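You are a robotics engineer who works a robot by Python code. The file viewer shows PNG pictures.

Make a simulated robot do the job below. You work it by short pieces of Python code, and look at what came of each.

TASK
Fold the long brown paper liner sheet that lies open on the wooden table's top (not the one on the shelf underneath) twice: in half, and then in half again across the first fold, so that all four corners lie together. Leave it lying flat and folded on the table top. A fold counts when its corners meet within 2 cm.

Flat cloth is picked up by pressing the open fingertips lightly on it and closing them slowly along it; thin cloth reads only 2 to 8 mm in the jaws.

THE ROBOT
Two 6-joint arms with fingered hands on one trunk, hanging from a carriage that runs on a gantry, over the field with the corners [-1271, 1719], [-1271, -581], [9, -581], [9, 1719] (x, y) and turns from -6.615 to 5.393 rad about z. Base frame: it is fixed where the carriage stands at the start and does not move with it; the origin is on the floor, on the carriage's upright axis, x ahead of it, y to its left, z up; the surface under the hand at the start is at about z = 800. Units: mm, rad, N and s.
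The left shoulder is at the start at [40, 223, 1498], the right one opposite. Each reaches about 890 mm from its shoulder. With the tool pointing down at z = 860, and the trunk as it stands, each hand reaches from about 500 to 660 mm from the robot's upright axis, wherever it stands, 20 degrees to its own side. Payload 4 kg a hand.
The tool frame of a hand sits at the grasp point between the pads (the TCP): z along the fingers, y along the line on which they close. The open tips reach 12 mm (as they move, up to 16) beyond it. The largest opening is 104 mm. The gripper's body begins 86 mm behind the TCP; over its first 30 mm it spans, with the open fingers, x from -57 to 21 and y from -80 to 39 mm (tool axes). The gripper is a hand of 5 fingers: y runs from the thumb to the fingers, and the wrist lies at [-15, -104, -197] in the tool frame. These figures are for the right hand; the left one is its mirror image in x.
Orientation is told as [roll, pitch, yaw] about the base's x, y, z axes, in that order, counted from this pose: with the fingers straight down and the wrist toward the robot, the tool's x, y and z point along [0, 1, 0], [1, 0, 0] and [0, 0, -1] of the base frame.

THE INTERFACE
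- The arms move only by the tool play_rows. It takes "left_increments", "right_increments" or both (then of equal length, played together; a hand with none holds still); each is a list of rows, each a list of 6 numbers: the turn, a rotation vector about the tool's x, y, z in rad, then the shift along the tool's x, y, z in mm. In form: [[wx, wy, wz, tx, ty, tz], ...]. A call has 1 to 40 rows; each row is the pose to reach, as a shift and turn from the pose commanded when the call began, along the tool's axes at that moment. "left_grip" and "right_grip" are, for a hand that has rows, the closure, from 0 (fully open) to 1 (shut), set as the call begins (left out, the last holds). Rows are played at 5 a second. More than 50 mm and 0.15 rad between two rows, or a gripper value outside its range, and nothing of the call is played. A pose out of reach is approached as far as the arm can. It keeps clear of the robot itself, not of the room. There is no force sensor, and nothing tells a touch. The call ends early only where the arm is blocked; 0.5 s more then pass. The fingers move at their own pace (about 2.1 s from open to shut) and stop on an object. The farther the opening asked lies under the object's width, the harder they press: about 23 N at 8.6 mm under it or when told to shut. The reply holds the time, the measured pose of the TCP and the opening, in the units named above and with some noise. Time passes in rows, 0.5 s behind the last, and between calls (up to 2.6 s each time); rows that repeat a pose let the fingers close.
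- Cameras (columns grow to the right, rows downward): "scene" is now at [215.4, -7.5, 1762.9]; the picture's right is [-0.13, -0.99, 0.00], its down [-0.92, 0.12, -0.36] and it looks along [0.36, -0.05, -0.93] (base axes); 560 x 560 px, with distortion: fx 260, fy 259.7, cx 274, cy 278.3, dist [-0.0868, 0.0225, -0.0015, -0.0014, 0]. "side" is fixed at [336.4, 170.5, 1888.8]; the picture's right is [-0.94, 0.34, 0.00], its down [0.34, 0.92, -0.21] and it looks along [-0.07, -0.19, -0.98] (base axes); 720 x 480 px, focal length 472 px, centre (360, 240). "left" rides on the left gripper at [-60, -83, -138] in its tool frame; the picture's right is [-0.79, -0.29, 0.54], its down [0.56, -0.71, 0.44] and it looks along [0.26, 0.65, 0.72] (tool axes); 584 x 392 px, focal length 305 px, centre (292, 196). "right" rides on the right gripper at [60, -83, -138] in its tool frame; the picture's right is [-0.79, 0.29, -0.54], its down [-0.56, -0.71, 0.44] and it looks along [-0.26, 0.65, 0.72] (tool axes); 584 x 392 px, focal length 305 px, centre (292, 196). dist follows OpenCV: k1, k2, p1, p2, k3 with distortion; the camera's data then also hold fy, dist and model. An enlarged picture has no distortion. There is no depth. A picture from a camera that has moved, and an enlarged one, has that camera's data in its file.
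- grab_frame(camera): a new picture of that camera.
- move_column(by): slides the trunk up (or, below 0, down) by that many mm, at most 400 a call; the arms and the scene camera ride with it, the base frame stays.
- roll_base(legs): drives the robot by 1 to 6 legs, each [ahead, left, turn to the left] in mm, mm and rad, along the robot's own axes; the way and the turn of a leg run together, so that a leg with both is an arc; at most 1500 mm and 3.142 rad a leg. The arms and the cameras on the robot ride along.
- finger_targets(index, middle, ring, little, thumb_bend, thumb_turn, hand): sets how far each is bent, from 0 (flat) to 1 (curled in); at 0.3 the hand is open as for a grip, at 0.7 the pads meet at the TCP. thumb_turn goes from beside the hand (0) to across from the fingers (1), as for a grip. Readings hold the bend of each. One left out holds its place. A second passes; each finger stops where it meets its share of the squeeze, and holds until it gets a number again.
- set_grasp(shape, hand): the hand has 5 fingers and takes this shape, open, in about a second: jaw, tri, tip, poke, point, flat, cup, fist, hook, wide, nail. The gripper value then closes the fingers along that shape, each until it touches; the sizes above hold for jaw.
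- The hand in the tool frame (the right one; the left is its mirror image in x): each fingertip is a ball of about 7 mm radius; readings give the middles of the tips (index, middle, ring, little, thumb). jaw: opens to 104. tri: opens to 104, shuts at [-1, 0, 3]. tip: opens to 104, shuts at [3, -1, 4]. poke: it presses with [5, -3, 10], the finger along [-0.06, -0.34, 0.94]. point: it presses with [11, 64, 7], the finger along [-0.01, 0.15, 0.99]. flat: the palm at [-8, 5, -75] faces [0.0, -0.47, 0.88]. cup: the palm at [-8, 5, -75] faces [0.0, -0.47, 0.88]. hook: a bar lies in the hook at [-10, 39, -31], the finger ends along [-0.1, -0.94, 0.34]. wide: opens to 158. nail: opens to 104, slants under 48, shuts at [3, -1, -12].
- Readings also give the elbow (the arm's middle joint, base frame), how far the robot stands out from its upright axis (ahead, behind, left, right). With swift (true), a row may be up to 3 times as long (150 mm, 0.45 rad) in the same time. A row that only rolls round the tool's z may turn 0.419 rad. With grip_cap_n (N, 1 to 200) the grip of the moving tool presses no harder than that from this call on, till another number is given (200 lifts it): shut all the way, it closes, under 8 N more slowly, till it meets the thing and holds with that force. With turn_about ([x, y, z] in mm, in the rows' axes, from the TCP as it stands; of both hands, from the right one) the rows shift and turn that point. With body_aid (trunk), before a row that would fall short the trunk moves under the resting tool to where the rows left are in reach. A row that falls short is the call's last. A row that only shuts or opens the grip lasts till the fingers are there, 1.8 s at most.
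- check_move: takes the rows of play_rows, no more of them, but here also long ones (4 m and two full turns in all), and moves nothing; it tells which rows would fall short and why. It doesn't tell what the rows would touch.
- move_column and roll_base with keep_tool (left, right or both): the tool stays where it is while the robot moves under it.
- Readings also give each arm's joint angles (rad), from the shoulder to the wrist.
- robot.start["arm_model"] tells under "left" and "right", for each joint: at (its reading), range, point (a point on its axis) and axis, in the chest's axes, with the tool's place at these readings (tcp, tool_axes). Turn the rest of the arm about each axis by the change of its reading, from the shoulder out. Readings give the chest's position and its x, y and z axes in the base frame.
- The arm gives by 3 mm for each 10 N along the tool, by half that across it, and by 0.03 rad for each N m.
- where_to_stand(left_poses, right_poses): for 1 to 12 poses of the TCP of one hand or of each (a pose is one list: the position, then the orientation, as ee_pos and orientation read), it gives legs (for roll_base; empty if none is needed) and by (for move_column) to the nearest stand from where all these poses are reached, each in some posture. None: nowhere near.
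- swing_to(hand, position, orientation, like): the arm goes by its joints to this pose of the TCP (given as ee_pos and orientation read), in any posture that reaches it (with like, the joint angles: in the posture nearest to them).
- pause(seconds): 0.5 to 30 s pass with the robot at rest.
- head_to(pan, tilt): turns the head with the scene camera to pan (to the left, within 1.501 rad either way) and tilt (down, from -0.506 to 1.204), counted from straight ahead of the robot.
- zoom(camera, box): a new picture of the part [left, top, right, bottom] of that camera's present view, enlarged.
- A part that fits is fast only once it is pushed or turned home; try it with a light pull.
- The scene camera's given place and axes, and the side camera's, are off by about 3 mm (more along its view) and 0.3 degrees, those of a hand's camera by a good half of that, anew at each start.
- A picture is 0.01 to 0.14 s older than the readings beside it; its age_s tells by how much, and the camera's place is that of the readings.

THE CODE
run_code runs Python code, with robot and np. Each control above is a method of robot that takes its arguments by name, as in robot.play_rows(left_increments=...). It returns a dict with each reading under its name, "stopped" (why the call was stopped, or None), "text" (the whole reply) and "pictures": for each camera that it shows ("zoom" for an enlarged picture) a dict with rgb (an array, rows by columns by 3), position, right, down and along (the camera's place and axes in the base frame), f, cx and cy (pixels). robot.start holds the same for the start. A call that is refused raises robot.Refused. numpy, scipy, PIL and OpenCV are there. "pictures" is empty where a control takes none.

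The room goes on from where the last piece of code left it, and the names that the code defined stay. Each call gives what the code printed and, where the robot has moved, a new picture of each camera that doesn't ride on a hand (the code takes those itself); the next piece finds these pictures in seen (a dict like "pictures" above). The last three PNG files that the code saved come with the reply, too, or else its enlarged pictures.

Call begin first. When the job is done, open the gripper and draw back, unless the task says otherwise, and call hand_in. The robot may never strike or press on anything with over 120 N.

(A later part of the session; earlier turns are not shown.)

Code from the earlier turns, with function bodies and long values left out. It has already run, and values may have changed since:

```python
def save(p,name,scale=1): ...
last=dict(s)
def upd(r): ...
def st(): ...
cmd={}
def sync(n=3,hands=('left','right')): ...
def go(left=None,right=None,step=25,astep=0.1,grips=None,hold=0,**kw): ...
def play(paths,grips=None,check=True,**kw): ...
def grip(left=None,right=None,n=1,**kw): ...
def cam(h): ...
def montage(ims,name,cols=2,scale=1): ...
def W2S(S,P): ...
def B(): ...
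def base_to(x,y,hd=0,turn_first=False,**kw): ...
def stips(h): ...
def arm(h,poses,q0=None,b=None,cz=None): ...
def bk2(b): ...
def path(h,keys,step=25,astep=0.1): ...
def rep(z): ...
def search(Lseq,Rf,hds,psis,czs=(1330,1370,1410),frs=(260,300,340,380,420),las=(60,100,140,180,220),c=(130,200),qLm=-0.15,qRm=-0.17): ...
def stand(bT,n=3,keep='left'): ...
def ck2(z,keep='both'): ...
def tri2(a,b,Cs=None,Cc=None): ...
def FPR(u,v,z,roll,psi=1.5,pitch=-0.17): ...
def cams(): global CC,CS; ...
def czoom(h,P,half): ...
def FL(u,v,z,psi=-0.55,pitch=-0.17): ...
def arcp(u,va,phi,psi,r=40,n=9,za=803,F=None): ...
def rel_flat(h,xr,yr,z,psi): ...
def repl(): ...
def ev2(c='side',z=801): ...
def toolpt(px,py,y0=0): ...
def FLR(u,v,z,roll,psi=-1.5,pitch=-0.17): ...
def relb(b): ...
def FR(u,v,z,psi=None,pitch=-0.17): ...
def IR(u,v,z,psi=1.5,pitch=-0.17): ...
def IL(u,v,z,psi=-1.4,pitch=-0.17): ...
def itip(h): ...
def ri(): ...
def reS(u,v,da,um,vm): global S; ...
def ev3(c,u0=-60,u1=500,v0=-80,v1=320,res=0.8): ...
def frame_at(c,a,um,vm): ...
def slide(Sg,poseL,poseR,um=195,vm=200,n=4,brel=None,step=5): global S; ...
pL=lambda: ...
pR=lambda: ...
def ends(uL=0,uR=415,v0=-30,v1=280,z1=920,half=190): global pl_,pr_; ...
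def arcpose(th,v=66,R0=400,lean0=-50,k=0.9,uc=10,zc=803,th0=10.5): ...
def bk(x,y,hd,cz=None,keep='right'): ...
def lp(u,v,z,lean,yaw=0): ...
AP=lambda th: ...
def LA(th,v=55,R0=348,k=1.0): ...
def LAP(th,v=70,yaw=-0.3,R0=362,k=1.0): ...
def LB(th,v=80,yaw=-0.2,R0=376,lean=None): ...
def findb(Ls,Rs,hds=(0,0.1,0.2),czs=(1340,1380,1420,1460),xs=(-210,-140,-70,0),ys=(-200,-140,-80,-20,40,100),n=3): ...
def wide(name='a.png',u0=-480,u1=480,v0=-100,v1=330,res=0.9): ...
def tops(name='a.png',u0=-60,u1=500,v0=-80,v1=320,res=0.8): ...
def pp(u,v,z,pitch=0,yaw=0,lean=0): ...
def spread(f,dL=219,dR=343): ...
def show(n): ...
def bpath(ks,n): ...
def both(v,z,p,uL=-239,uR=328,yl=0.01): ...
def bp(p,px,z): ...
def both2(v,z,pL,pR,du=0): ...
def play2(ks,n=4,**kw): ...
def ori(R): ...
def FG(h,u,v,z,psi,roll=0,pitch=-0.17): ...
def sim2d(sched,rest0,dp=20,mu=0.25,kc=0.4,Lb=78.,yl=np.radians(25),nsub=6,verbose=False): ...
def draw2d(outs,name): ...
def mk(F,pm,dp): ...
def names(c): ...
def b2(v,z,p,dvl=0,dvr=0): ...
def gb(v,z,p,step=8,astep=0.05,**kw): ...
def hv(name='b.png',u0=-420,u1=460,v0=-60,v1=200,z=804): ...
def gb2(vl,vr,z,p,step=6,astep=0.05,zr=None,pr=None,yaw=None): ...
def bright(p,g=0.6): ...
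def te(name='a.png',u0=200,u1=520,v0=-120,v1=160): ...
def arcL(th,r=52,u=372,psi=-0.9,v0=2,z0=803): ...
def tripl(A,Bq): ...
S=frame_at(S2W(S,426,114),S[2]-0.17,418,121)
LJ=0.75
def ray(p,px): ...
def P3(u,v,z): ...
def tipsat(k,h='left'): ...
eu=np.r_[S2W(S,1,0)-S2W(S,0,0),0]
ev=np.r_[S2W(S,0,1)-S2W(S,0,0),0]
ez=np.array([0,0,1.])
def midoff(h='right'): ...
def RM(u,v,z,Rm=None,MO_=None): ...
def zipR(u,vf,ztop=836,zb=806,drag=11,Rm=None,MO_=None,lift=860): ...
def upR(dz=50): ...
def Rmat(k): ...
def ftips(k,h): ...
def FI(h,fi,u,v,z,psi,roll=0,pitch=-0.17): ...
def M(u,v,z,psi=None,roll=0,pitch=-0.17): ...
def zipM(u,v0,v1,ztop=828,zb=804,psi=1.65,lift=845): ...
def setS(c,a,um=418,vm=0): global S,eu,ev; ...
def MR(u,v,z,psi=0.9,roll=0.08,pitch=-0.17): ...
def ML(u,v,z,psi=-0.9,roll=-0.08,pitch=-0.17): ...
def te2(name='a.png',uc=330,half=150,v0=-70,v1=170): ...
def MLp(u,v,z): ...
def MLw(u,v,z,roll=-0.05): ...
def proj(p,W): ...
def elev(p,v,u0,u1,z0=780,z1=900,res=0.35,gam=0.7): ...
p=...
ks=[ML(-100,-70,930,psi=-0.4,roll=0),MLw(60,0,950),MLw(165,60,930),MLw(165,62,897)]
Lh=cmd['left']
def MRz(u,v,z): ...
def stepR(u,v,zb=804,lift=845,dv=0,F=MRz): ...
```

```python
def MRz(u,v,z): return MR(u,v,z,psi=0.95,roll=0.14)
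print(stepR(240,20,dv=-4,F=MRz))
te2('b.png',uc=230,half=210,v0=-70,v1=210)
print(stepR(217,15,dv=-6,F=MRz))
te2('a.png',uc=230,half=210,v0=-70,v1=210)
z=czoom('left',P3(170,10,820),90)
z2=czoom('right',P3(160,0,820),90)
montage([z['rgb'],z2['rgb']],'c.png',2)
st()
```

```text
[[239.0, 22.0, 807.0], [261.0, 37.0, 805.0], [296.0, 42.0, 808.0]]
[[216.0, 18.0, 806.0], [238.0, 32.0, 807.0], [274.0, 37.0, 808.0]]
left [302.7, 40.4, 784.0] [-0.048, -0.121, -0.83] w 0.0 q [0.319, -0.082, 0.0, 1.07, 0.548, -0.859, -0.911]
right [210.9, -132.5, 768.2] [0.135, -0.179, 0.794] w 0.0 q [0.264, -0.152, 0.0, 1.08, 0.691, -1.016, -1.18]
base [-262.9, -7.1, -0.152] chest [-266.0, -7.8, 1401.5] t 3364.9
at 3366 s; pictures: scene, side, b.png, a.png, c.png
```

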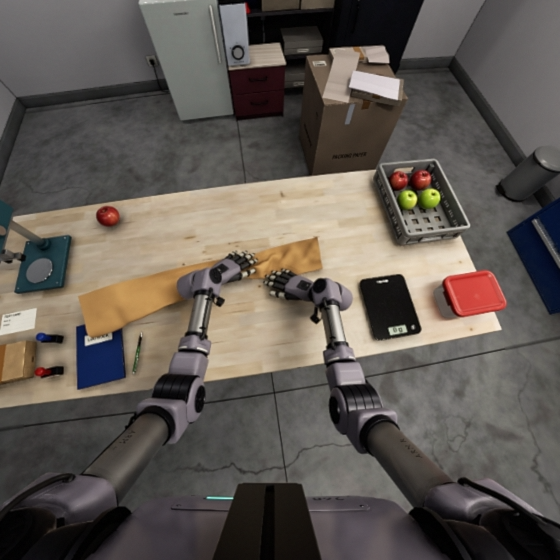

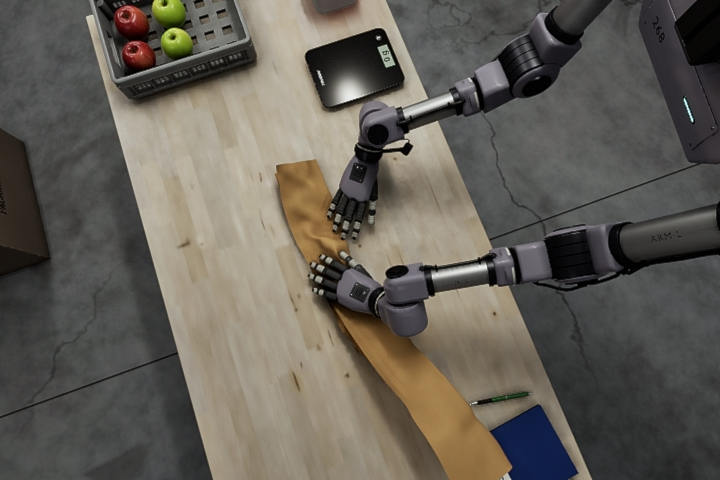

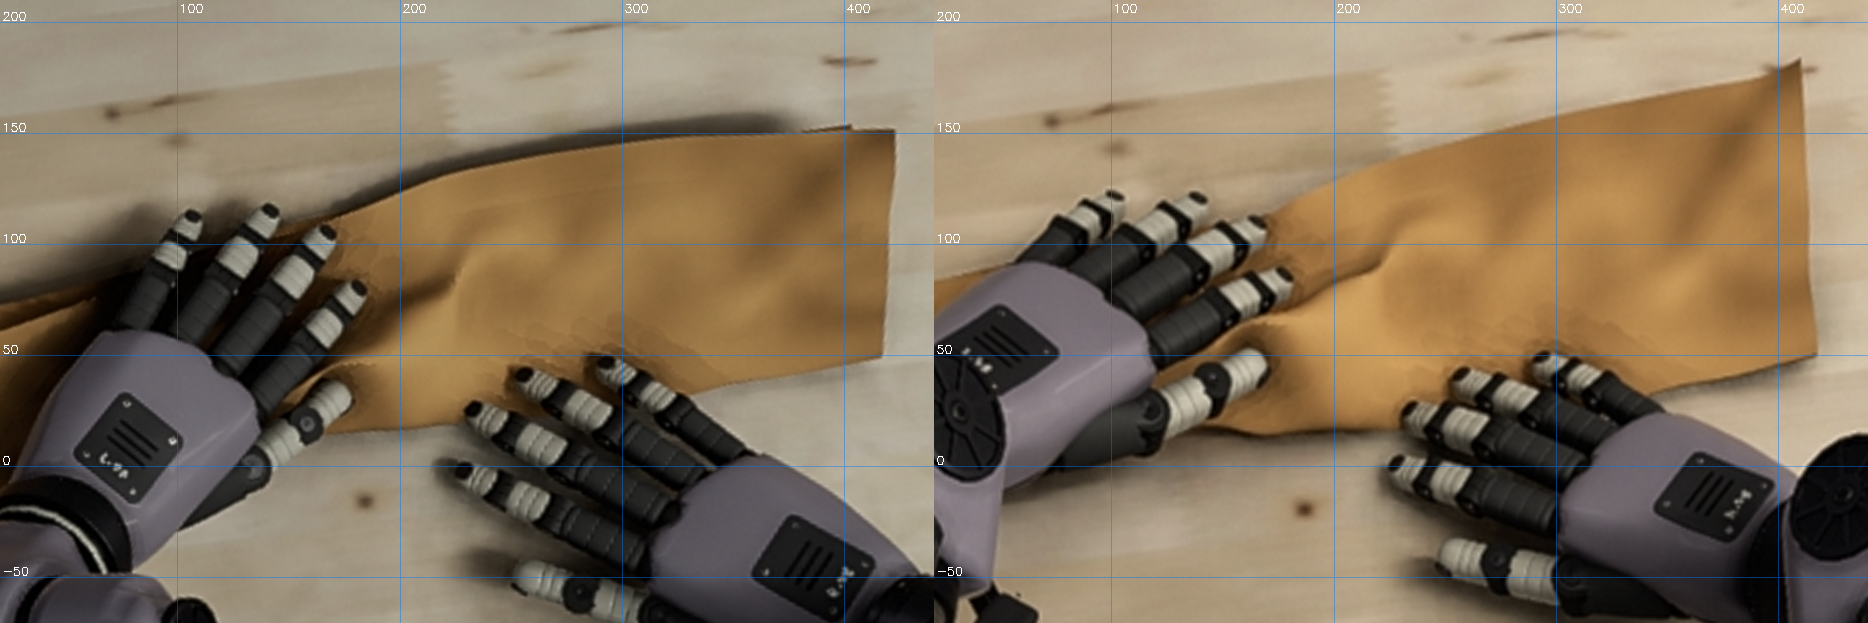

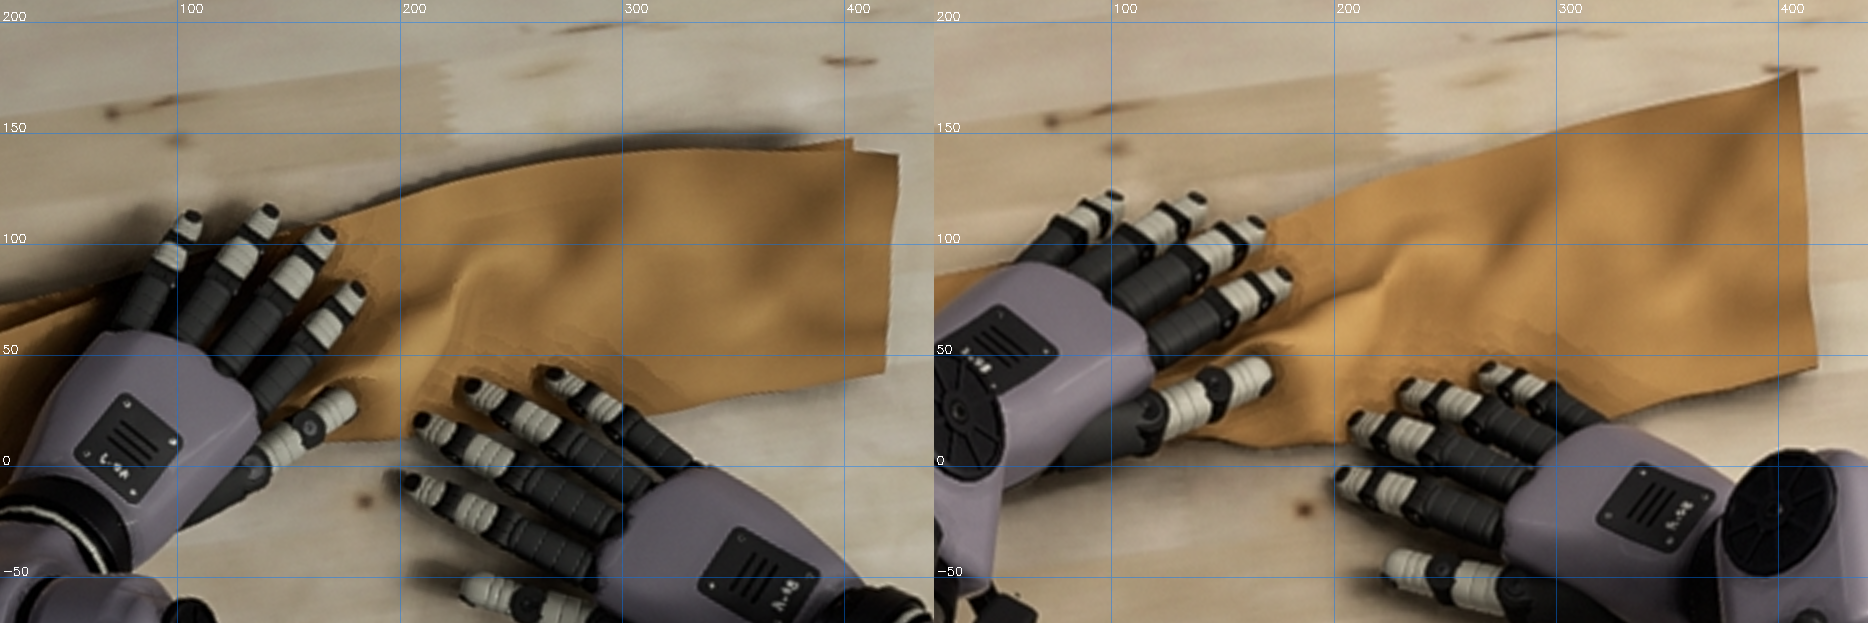

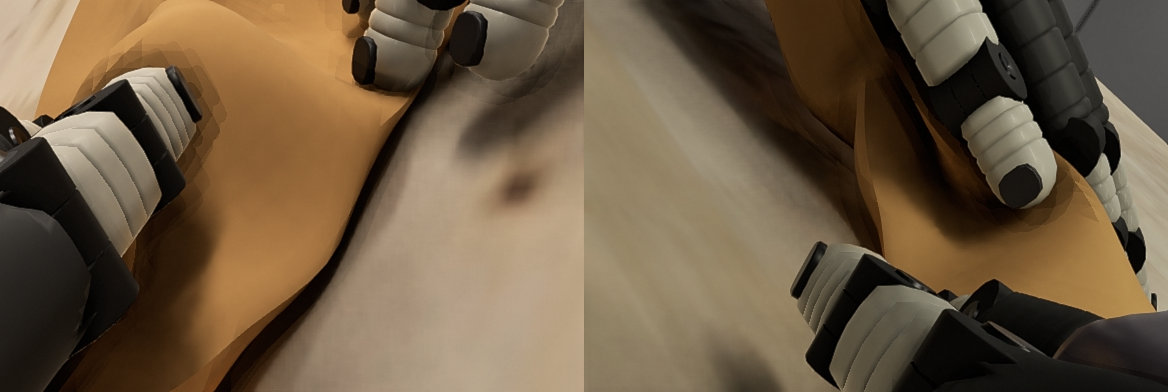

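```python
r=play({'left':path('left',[MLw(160,90,850),MLw(140,60,920),MLw(60,-40,960)],step=15)})
wide('b.png',u0=-500,u1=500,v0=-220,v1=220)
from scipy.spatial.transform import Rotation as Rot
def turn_about(h,c,ang,n=6):
    p0,Rm=cmd[h][0].copy(),Rmat(cmd[h]); out=[]
    for i in range(1,n+1):
        Q=Rot.from_rotvec([0,0,ang*i/n]).as_matrix()
        out.append((c+Q@(p0-c),Q@Rm if not hasattr(cmd[h][1],'as_matrix') else Rot.from_matrix(Q@Rm)))
    return out
print(type(cmd['right'][1]))
ks=turn_about('right',P3(240,30,807),-0.18,8)
print(arm('right',ks[-1:]))
r=play({'right':ks})
wide('a.png',u0=-500,u1=500,v0=-220,v1=220)
st()
```

```text
<class 'numpy.ndarray'>
[[ 0.001  0.354  0.177  0.148 -0.224  0.     1.213  0.542 -0.909 -0.996]]
Traceback (most recent call last):
  File "code486", line 13, in <module>
    r=play({'right':ks})
  File "code9", line 12, in play
    if bad: raise RuntimeError('would fall short: %s'%bad)
            ^^^^^^^^^^^^^^^^^^^^^^^^^^^^^^^^^^^^^^^^^^^^^^
RuntimeError: would fall short: [('right hand would fall short', "row 7, 8 (row 7: the arm would meet the robot's body; short by 5.0 mm and 0.052 rad; another posture of the arm reaches the last pose; with body_aid the robot looks for a place from which the rows are in reach)")]
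at 3371 s; pictures: scene, side, b.png
```

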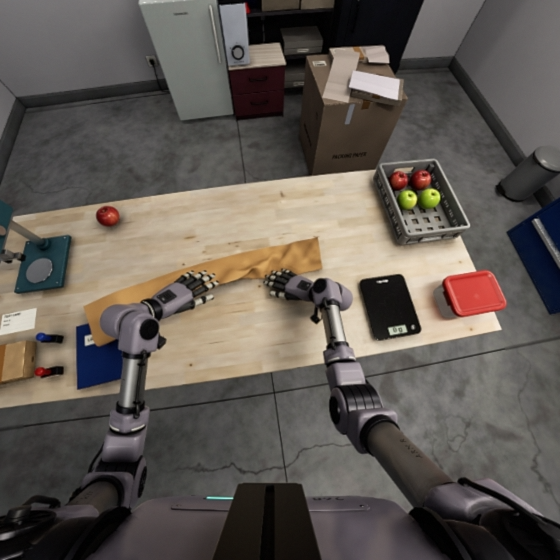

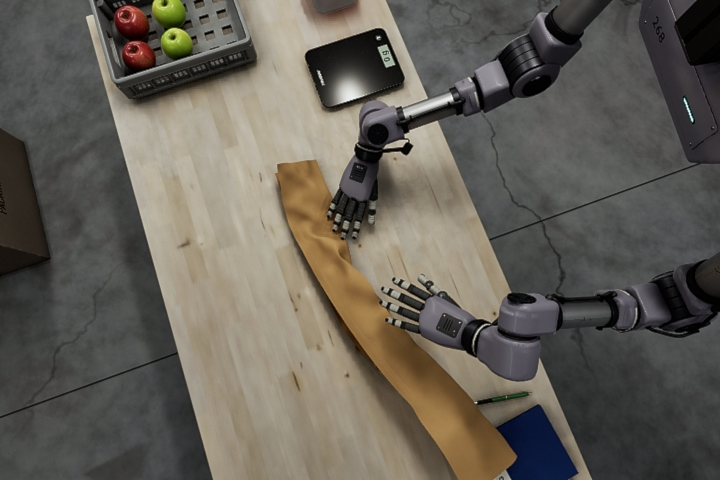

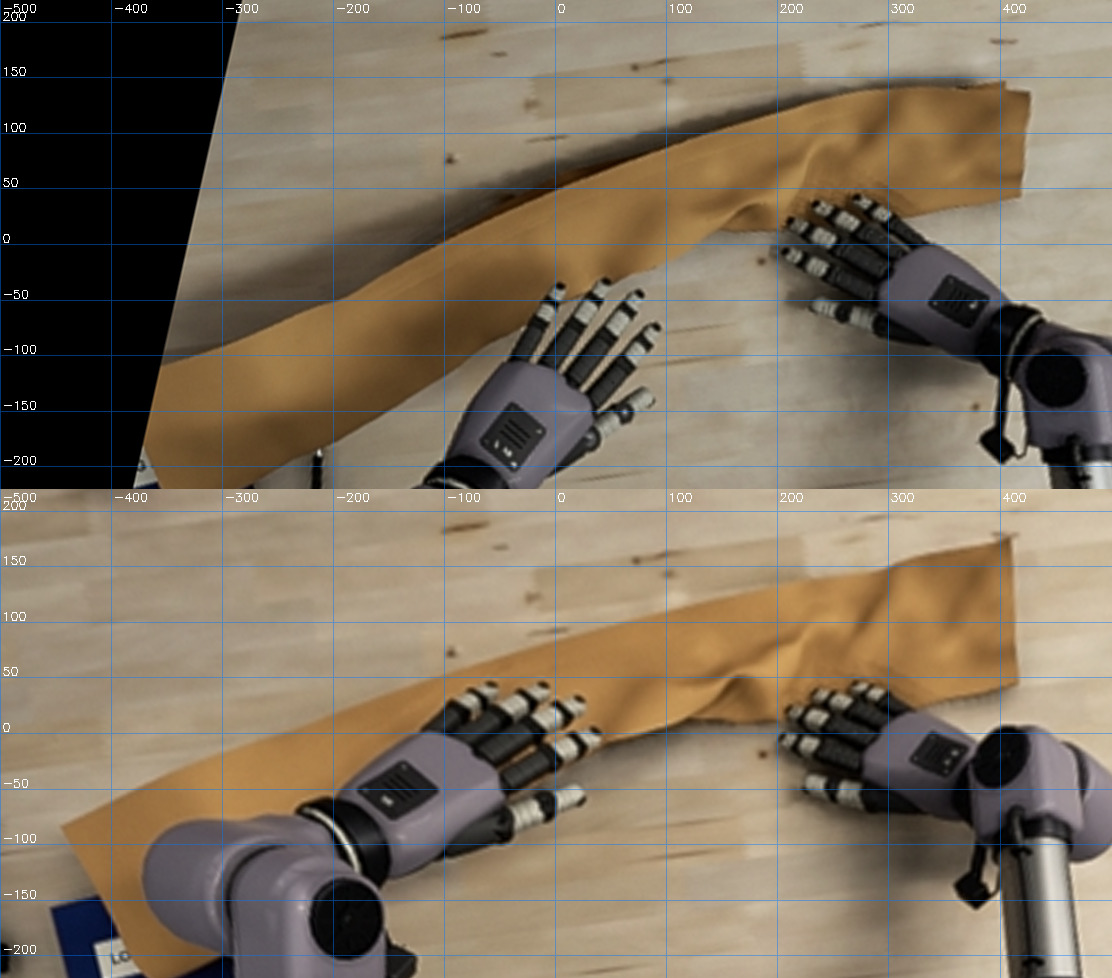

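```python
bk(-250,115,-0.15,1403,'right')
c=ftips(cmd['right'],'right')[1]; print(c)
r=go(right=(cmd['right'][0]+ez*(803-c[2]),cmd['right'][1]),step=5)
ks=turn_about('right',P3(240,30,807),-0.2,9)
print(arm('right',ks[-1:]))
r=play({'right':ks})
r=go(left=MLw(-20,-110,980),step=25)
wide('a.png',u0=-500,u1=500,v0=-220,v1=220)
st(); print(stips('right'))
```

```text
[-253.0, 116.1, -0.148] None [291.2 -53.7 770.2] [-120.4 -130.4  928.3]
[218.071  16.81  809.346]
[[ 0.     0.31   0.445  0.16   0.044  0.     1.216  0.86  -0.946 -1.078]]
left [119.4, 249.4, 948.6] [-0.048, -0.121, -0.826] w 0.0 q [-0.339, 0.066, 0.0, 2.293, 0.536, -1.339, -0.578]
right [207.1, -115.0, 766.9] [0.122, -0.216, 0.6] w 0.0 q [0.159, 0.038, 0.0, 1.22, 0.871, -0.934, -1.096]
base [-253.0, 116.2, -0.148] chest [-254.4, 113.3, 1402.0] t 3382.8
[[205.0, -2.0, 813.0], [216.0, 22.0, 807.0], [240.0, 33.0, 807.0], [276.0, 31.0, 810.0], [219.0, -50.0, 829.0]]
at 3383 s; pictures: scene, side, a.png
```

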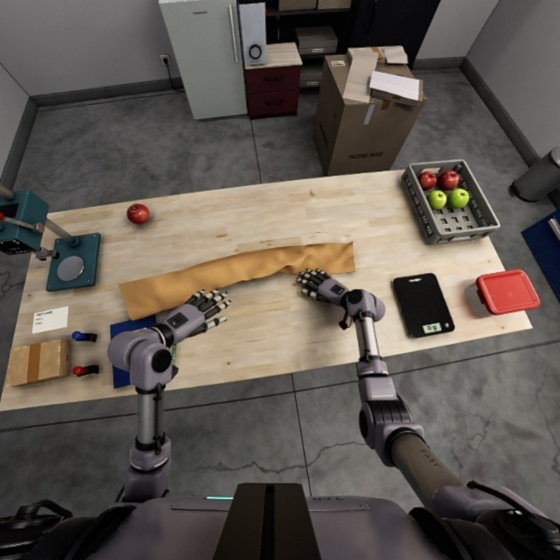

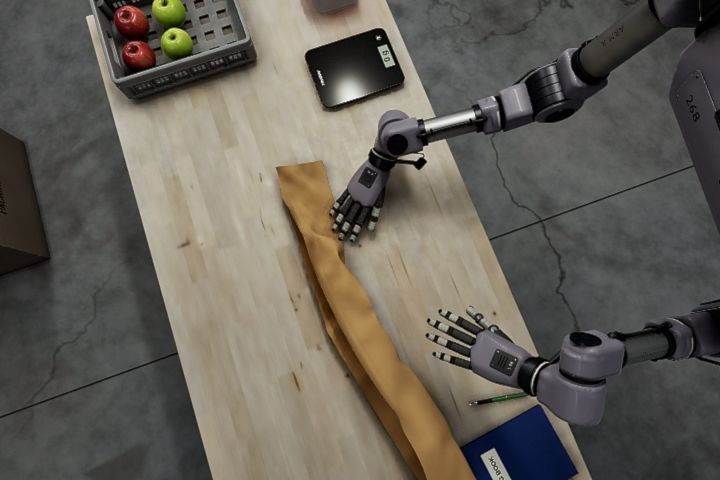

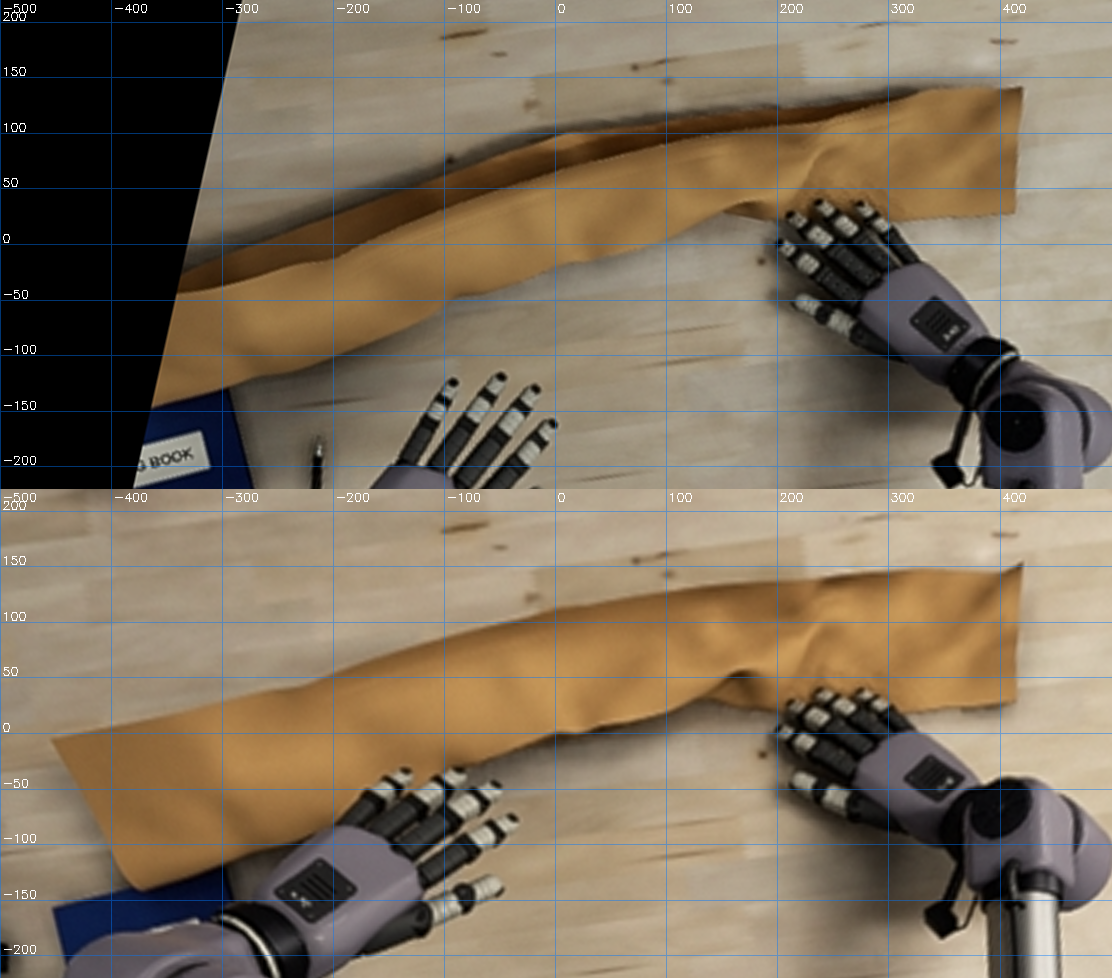

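```python
def MLs(u,v,z,psi=-0.55,roll=-0.12,pitch=0.08): return ML(u,v,z,psi=psi,roll=roll,pitch=pitch)
print(ftips(MLs(30,75,815),'left').round(0))
ks=[MLs(20,20,950),MLs(32,46,920),MLs(32,46,888)]
print(arm('left',ks+[MLs(30,110,815)]))
r=play({'left':path('left',ks,step=25)})
r=play({'left':path('left',[MLs(30,56,868),MLs(28,66,845)],step=6)})
te2('b.png',uc=130,half=210,v0=-70,v1=190)
r=play({'left':path('left',[MLs(26,74,826),MLs(25,76,815)],step=5)})
print(stips('left'))
te2('a.png',uc=130,half=210,v0=-70,v1=190)
```

```text
[[ 45.  54. 823.]
 [ 30.  75. 815.]
 [  4.  80. 817.]
 [-29.  75. 828.]
 [ 44.  10. 851.]]
[[ 0.     0.412  0.176  0.114 -0.225  0.     1.858  0.154 -1.537 -0.492]
 [ 0.     0.461  0.177  0.169 -0.224  0.     1.686  0.153 -1.418 -0.498]
 [ 0.     0.477  0.194  0.159 -0.207  0.     1.598  0.174 -1.322 -0.515]
 [ 0.     0.342  0.264  0.389 -0.138  0.     1.055  0.272 -1.008 -0.568]]
Traceback (most recent call last):
  File "code488", line 5, in <module>
    r=play({'left':path('left',ks,step=25)})
  File "code9", line 12, in play
    if bad: raise RuntimeError('would fall short: %s'%bad)
            ^^^^^^^^^^^^^^^^^^^^^^^^^^^^^^^^^^^^^^^^^^^^^^
RuntimeError: would fall short: [('left hand would fall short', "row 6, 7, 8, 9, 10 (row 6: the arm would meet the robot's body; short by 8.0 mm and 0.017 rad; another posture of the arm reaches the last pose; with body_aid the robot looks for a place from which the rows are in reach)")]
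at 3383 s; pictures: scene, side
```

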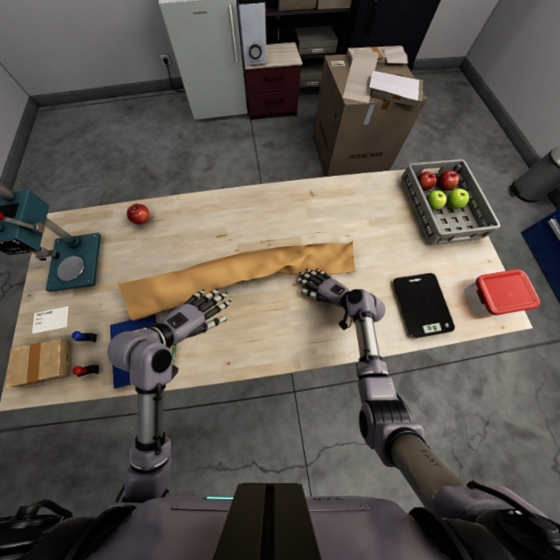

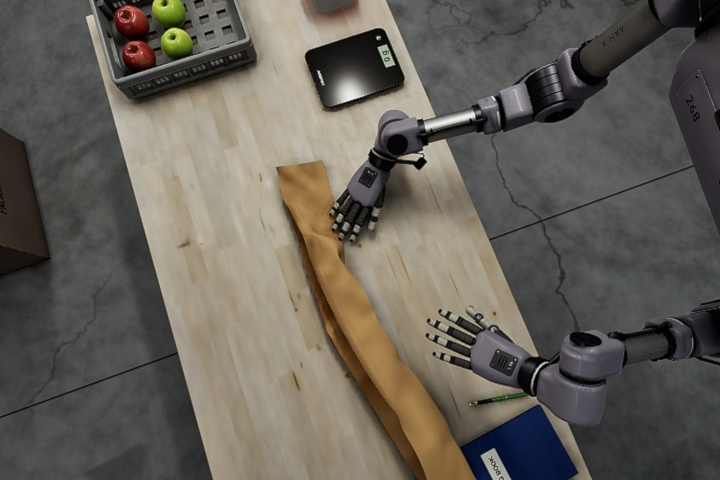

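```python
def MLs(u,v,z,psi=-0.85,roll=-0.1,pitch=0.05): return ML(u,v,z,psi=psi,roll=roll,pitch=pitch)
print(ftips(MLs(15,72,815),'left').round(0))
ks=[MLs(0,20,950),MLs(22,43,920),MLs(22,43,886)]
print(arm('left',ks+[MLs(15,110,815)]))
r=play({'left':path('left',ks,step=25)})
r=play({'left':path('left',[MLs(20,52,866),MLs(18,62,844)],step=6)})
te2('b.png',uc=130,half=210,v0=-70,v1=190)
r=play({'left':path('left',[MLs(16,69,826),MLs(15,71,815)],step=5)})
print(stips('left'))
te2('a.png',uc=130,half=210,v0=-70,v1=190)
```

```text
[[ 23.  47. 822.]
 [ 15.  72. 815.]
 [ -8.  84. 818.]
 [-42.  89. 828.]
 [  9.   5. 849.]]
[[ 0.001  0.434  0.403  0.2    0.002  0.     1.77   0.492 -1.599 -0.693]
 [ 0.     0.476  0.344  0.256 -0.057  0.     1.598  0.434 -1.497 -0.75 ]
 [ 0.     0.468  0.349  0.251 -0.052  0.     1.497  0.444 -1.401 -0.795]
 [ 0.     0.217  0.383  0.549 -0.018  0.     0.822  0.544 -1.071 -0.987]]
[[24.0, 47.0, 821.0], [15.0, 72.0, 813.0], [-8.0, 85.0, 815.0], [-41.0, 89.0, 825.0], [10.0, 4.0, 847.0]]
at 3391 s; pictures: scene, side, b.png, a.png
```

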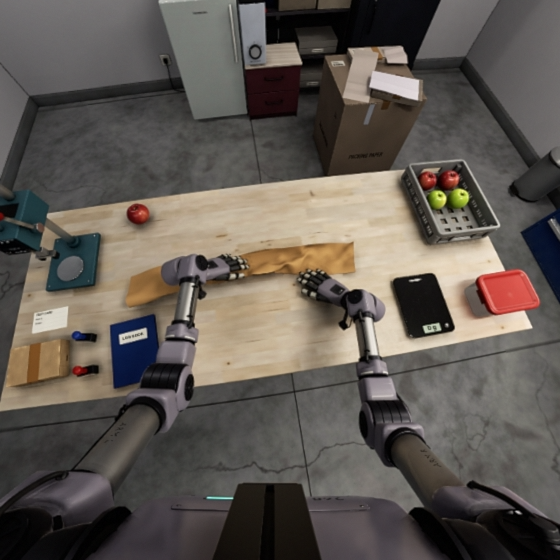

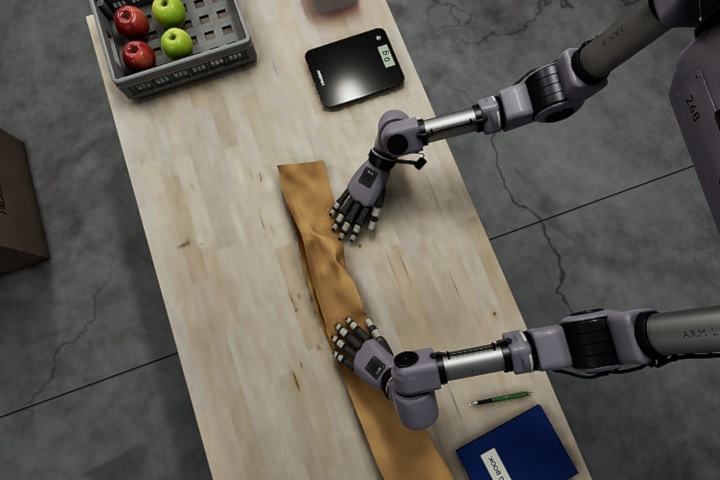

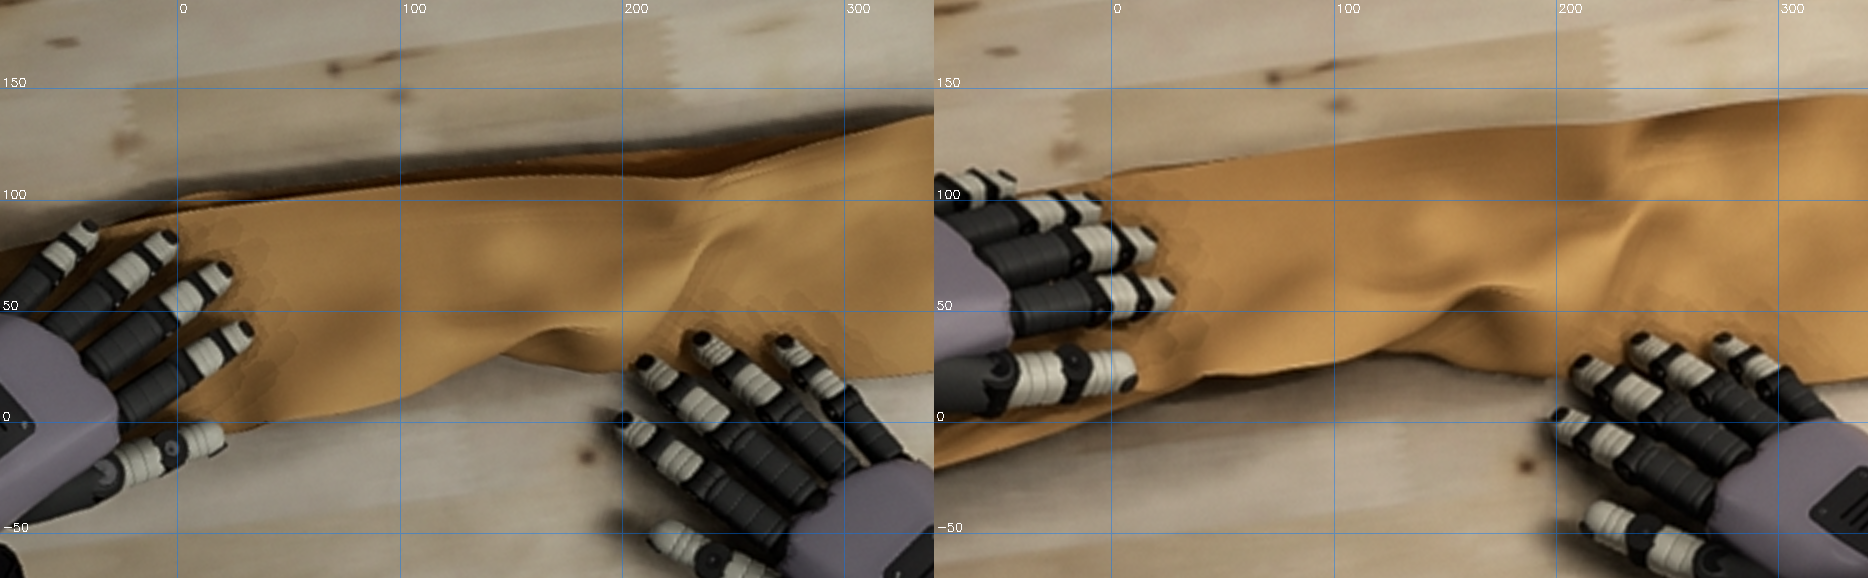

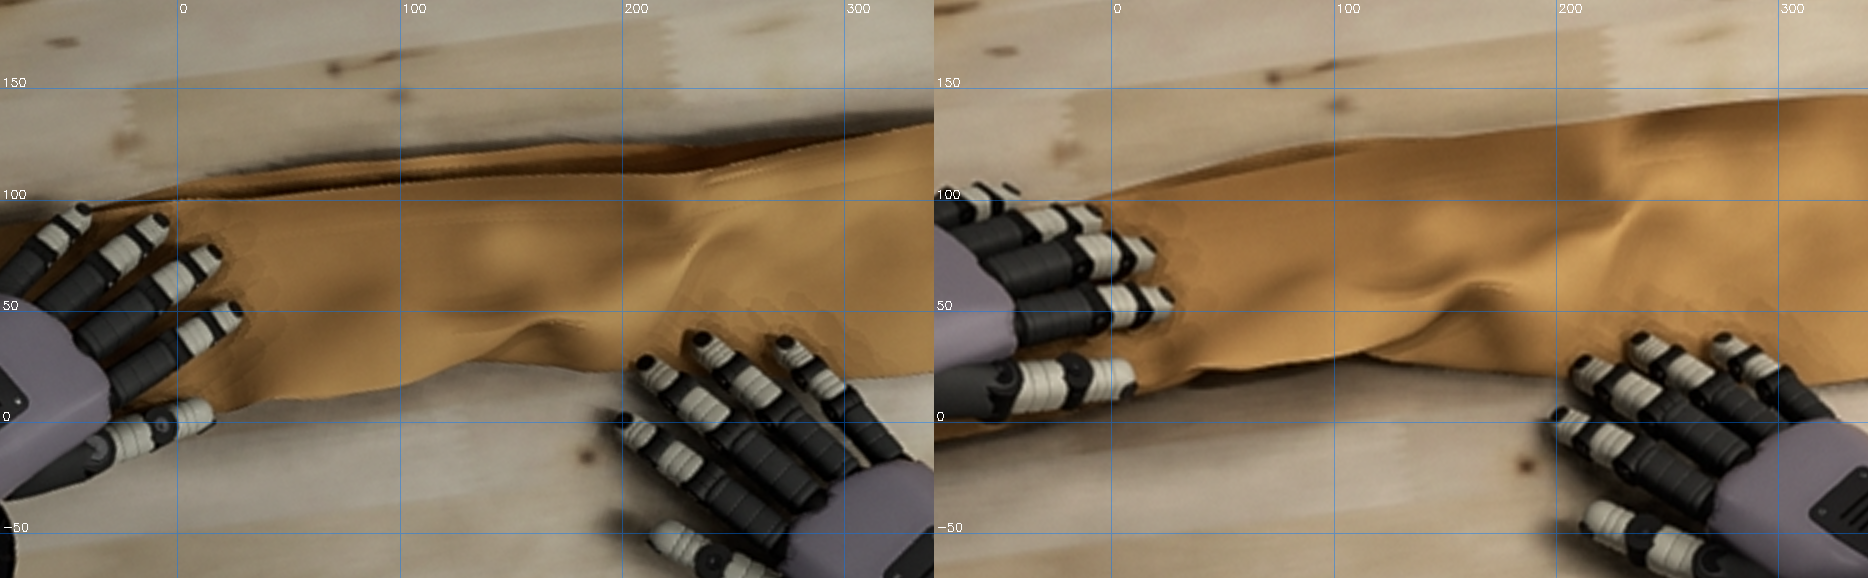

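```python
z2=czoom('right',P3(110,15,820),110)
save(bright(z2['rgb']) if 'bright' in globals() else z2,'a.png',2)
p=cam('right'); save(p,'b.png')
print(np.round(np.r_[W2S(S,p['position']),p['position'][2]]))
```

```text
Traceback (most recent call last):
  File "code490", line 2, in <module>
    save(bright(z2['rgb']) if 'bright' in globals() else z2,'a.png',2)
         ~~~~~~^^^^^^^^^^^
  File "code421", line 3, in bright
    q=dict(p); q['rgb']=(255*(p['rgb']/255.)**g).astype(np.uint8); return q
ValueError: dictionary update sequence element #0 has length 584; 2 is required
at 3391 s; pictures: 5647_zoom.png
```

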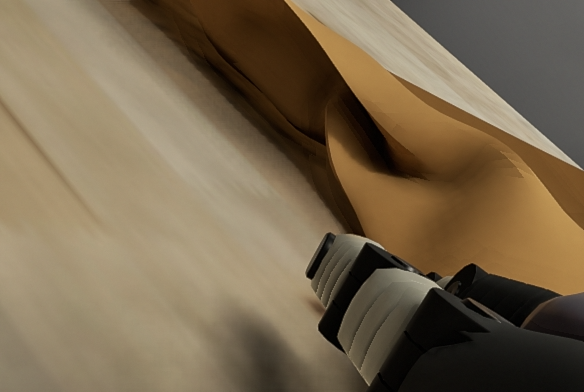

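```python
z2=czoom('right',P3(60,15,830),150)
save(bright(z2),'a.png',2)
p=cam('right'); print(np.round(np.r_[W2S(S,p['position']),p['position'][2]]))
e=elev(z2,20,-60,220,780,890,0.25,0.6)
save(e,'b.png')
```

```text
[ 316. -173.  890.]
at 3391 s; pictures: a.png, b.png
```

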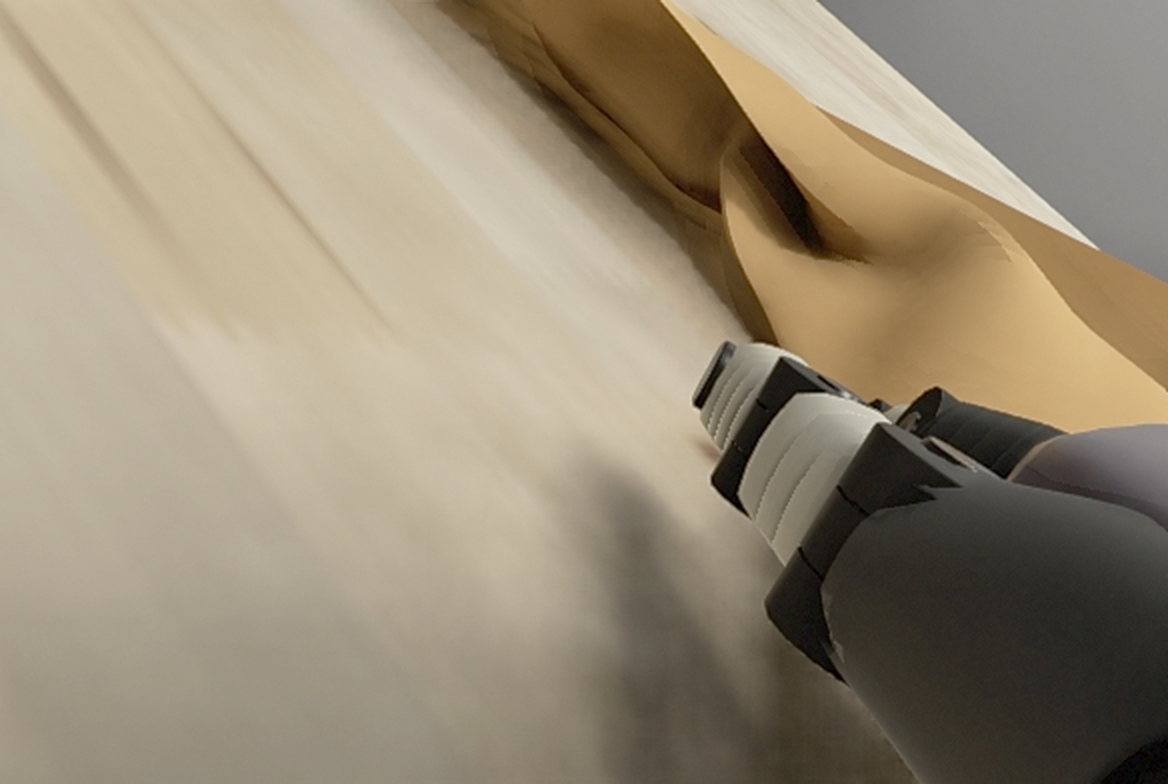

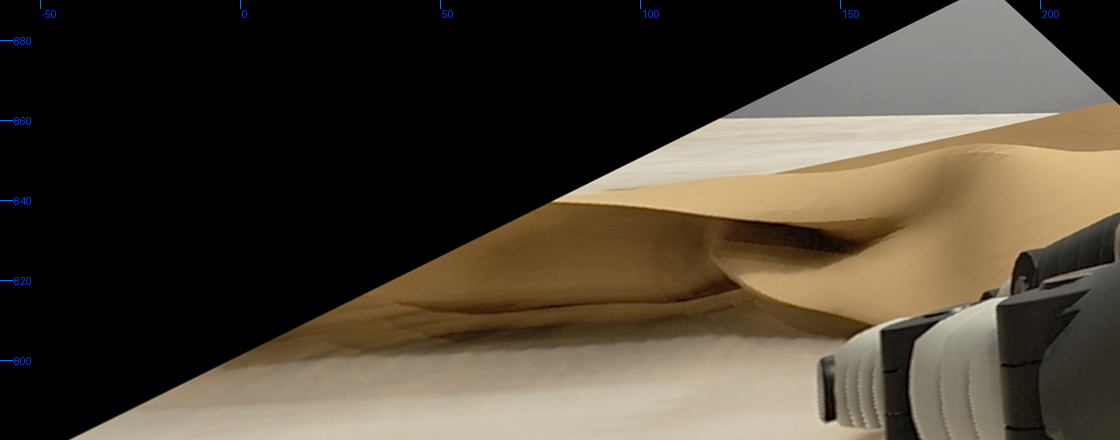

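```python
r=play({'left':path('left',[MLs(15,66,850),MLs(0,40,930),MLs(-100,-60,1000)],step=18)})
c=ftips(cmd['right'],'right')[1]
r=go(right=(cmd['right'][0]+ez*60-ev*15,cmd['right'][1]),step=15)
r=go(right=(cmd['right'][0]+ez*120+eu*80-ev*60,cmd['right'][1]),step=25)
wide('a.png',u0=-500,u1=500,v0=-220,v1=220)
st()
```

```text
left [186.5, 337.7, 986.3] [-0.1, 0.051, -0.988] w 0.0 q [-0.049, 0.515, 0.0, 2.119, 0.942, -1.513, -0.447]
right [121.5, -183.4, 944.5] [0.132, -0.185, 0.601] w 0.0 q [-0.15, 0.394, 0.0, 2.046, 0.951, -1.21, -0.553]
base [-253.0, 116.1, -0.148] chest [-254.5, 113.6, 1402.0] t 3399.0
at 3399 s; pictures: scene, side, a.png
```

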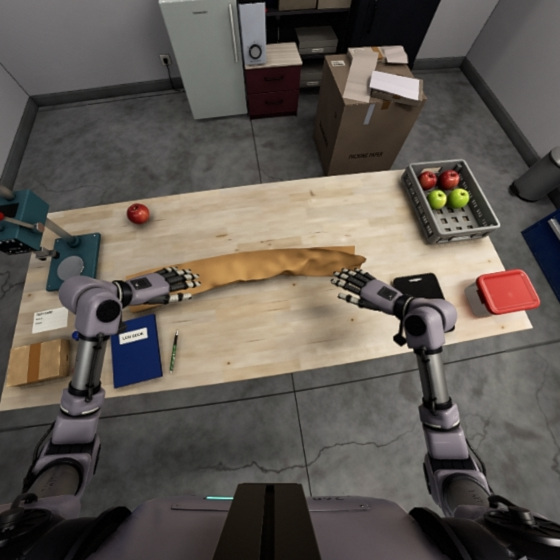

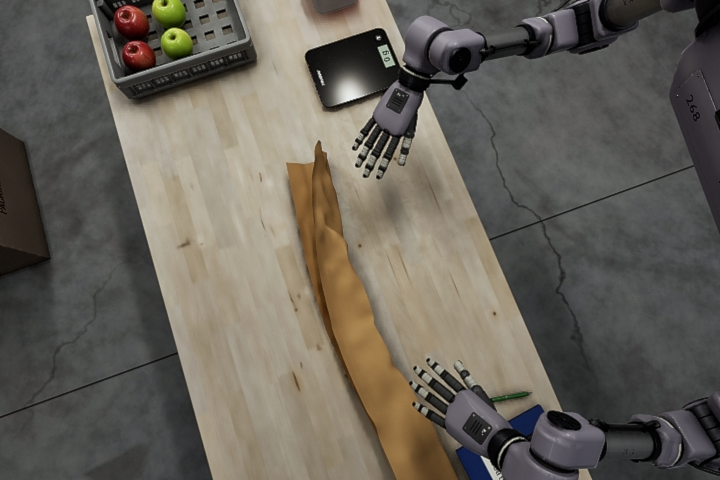

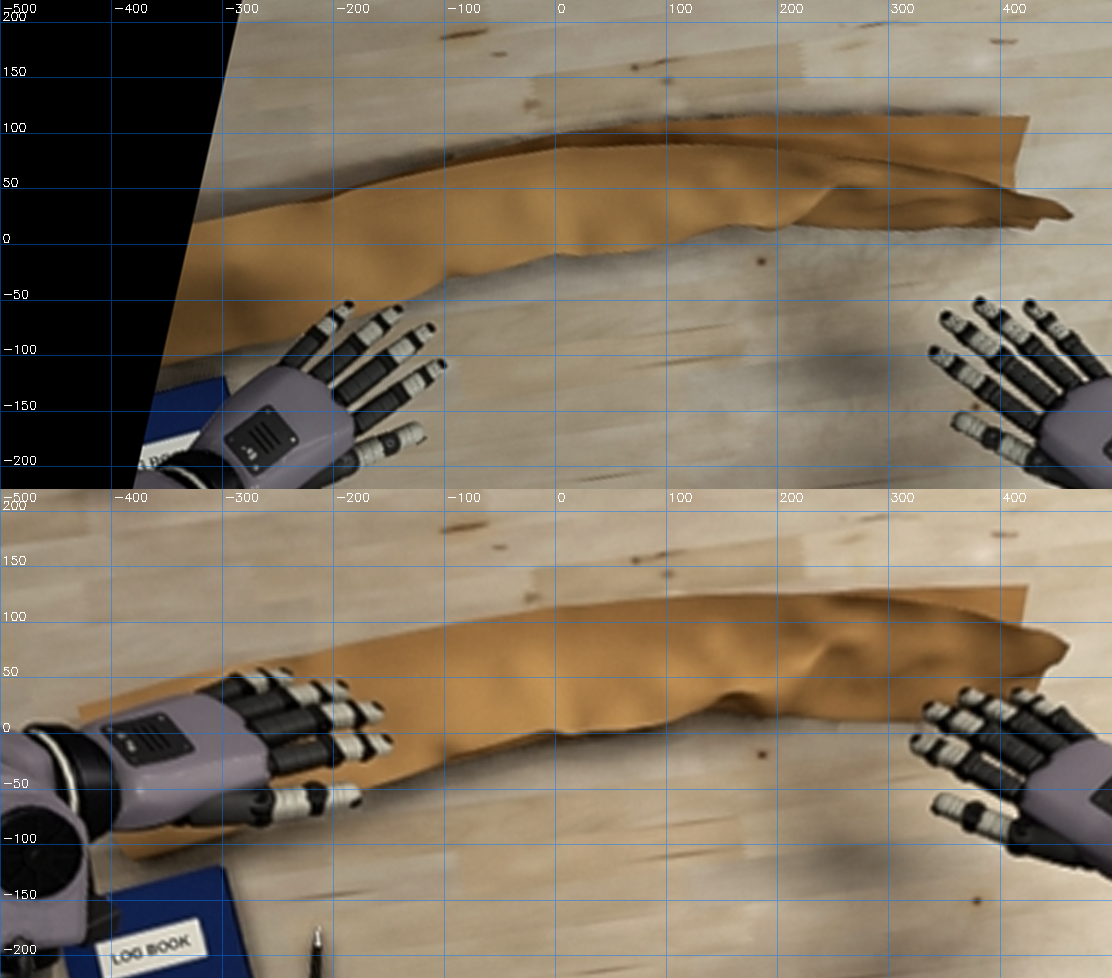

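```python
def RI(u,v,z,psi=1.75,roll=-0.08,pitch=-0.15): return FI('right',0,u,v,z,psi,roll,pitch)
print(ftips(RI(100,20,806),'right').round(0))
Ls=[pp(-20,70,850,0.85,0.15,-LJ),pp(-20,-10,915,0.0,0.15,-LJ),pp(-20,-70,880,-0.5,0.15,-LJ)]
Rs=[RI(200,100,806,1.6),RI(60,90,806,1.6),RI(40,10,806),RI(200,25,806)]
res=findb(Ls,Rs,hds=(-0.15,0.0,0.15,0.3),czs=(1370,1400,1430),xs=(-130,-90,-50,-10),ys=(-60,-10,40,90,140),n=6)
```

```text
[[100.  20. 806.]
 [ 85.  42. 805.]
 [ 90.  67. 810.]
 [110.  95. 820.]
 [147.   2. 820.]]
(-0.05, 0.15, 1430, -90, 40, [0.0, 0.2, 0.23, -0.17, 0.8, 1090.11, -0.69], [0.0, 0.25, 0.3, -0.1, 1.04, 1090.48, -1.14])
(-0.05, 0.15, 1430, -50, 40, [0.0, 0.21, 0.23, -0.17, 1.07, 1089.49, -0.67], [0.0, 0.31, 0.28, -0.12, 1.22, 1085.24, -1.17])
(-0.05, 0.15, 1430, -10, 40, [0.0, 0.2, 0.23, -0.17, 1.27, 1090.56, -0.66], [0.0, 0.35, 0.25, -0.15, 1.37, 1085.14, -1.19])
(-0.06, 0.0, 1430, -90, 90, [0.0, 0.18, 0.22, -0.18, 1.05, 1089.8, -0.55], [0.0, 0.12, 0.29, -0.12, 0.67, 1100.8, -1.18])
(-0.06, 0.15, 1400, -130, -10, [0.0, 0.1, 0.33, -0.07, 0.55, 1054.6, -0.68], [0.0, 0.25, 0.22, -0.18, 0.94, 1066.76, -1.13])
(-0.06, 0.15, 1400, -130, 40, [0.0, 0.13, 0.22, -0.18, 0.62, 1059.26, -0.72], [0.0, 0.24, 0.31, -0.09, 1.0, 1067.42, -1.18])
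at 3399 s; pictures: none, as the robot has not moved
```

```python
r=robot.set_grasp(shape='jaw',hand='left'); upd(r)
grip(left=0.55,n=1,grip_cap_n=8)
r=go(left=pp(-60,-60,1030,0.0,0.15,-0.6),right=MR(330,-60,1020,psi=1.2,roll=0),step=25)
base_to(-70,30,0.15)
sync() if False else None
r=robot.move_column(by=1420-last['chest position'][2]); upd(r); sync()
st()
wide('a.png',u0=-500,u1=500,v0=-220,v1=220)
```

```text
left [383.7, 271.9, 1045.4] [-0.596, -0.001, 0.316] w 46.4 q [0.01, -0.012, 0.0, 2.142, 0.342, -1.374, 0.442]
right [417.7, -208.2, 997.6] [0.006, -0.158, 1.361] w 0.0 q [0.098, 0.613, 0.0, 1.845, 1.332, -1.456, -0.976]
base [-69.4, 27.0, 0.144] chest [-68.7, 28.4, 1416.9] t 3411.4
at 3411 s; pictures: scene, side, a.png
```

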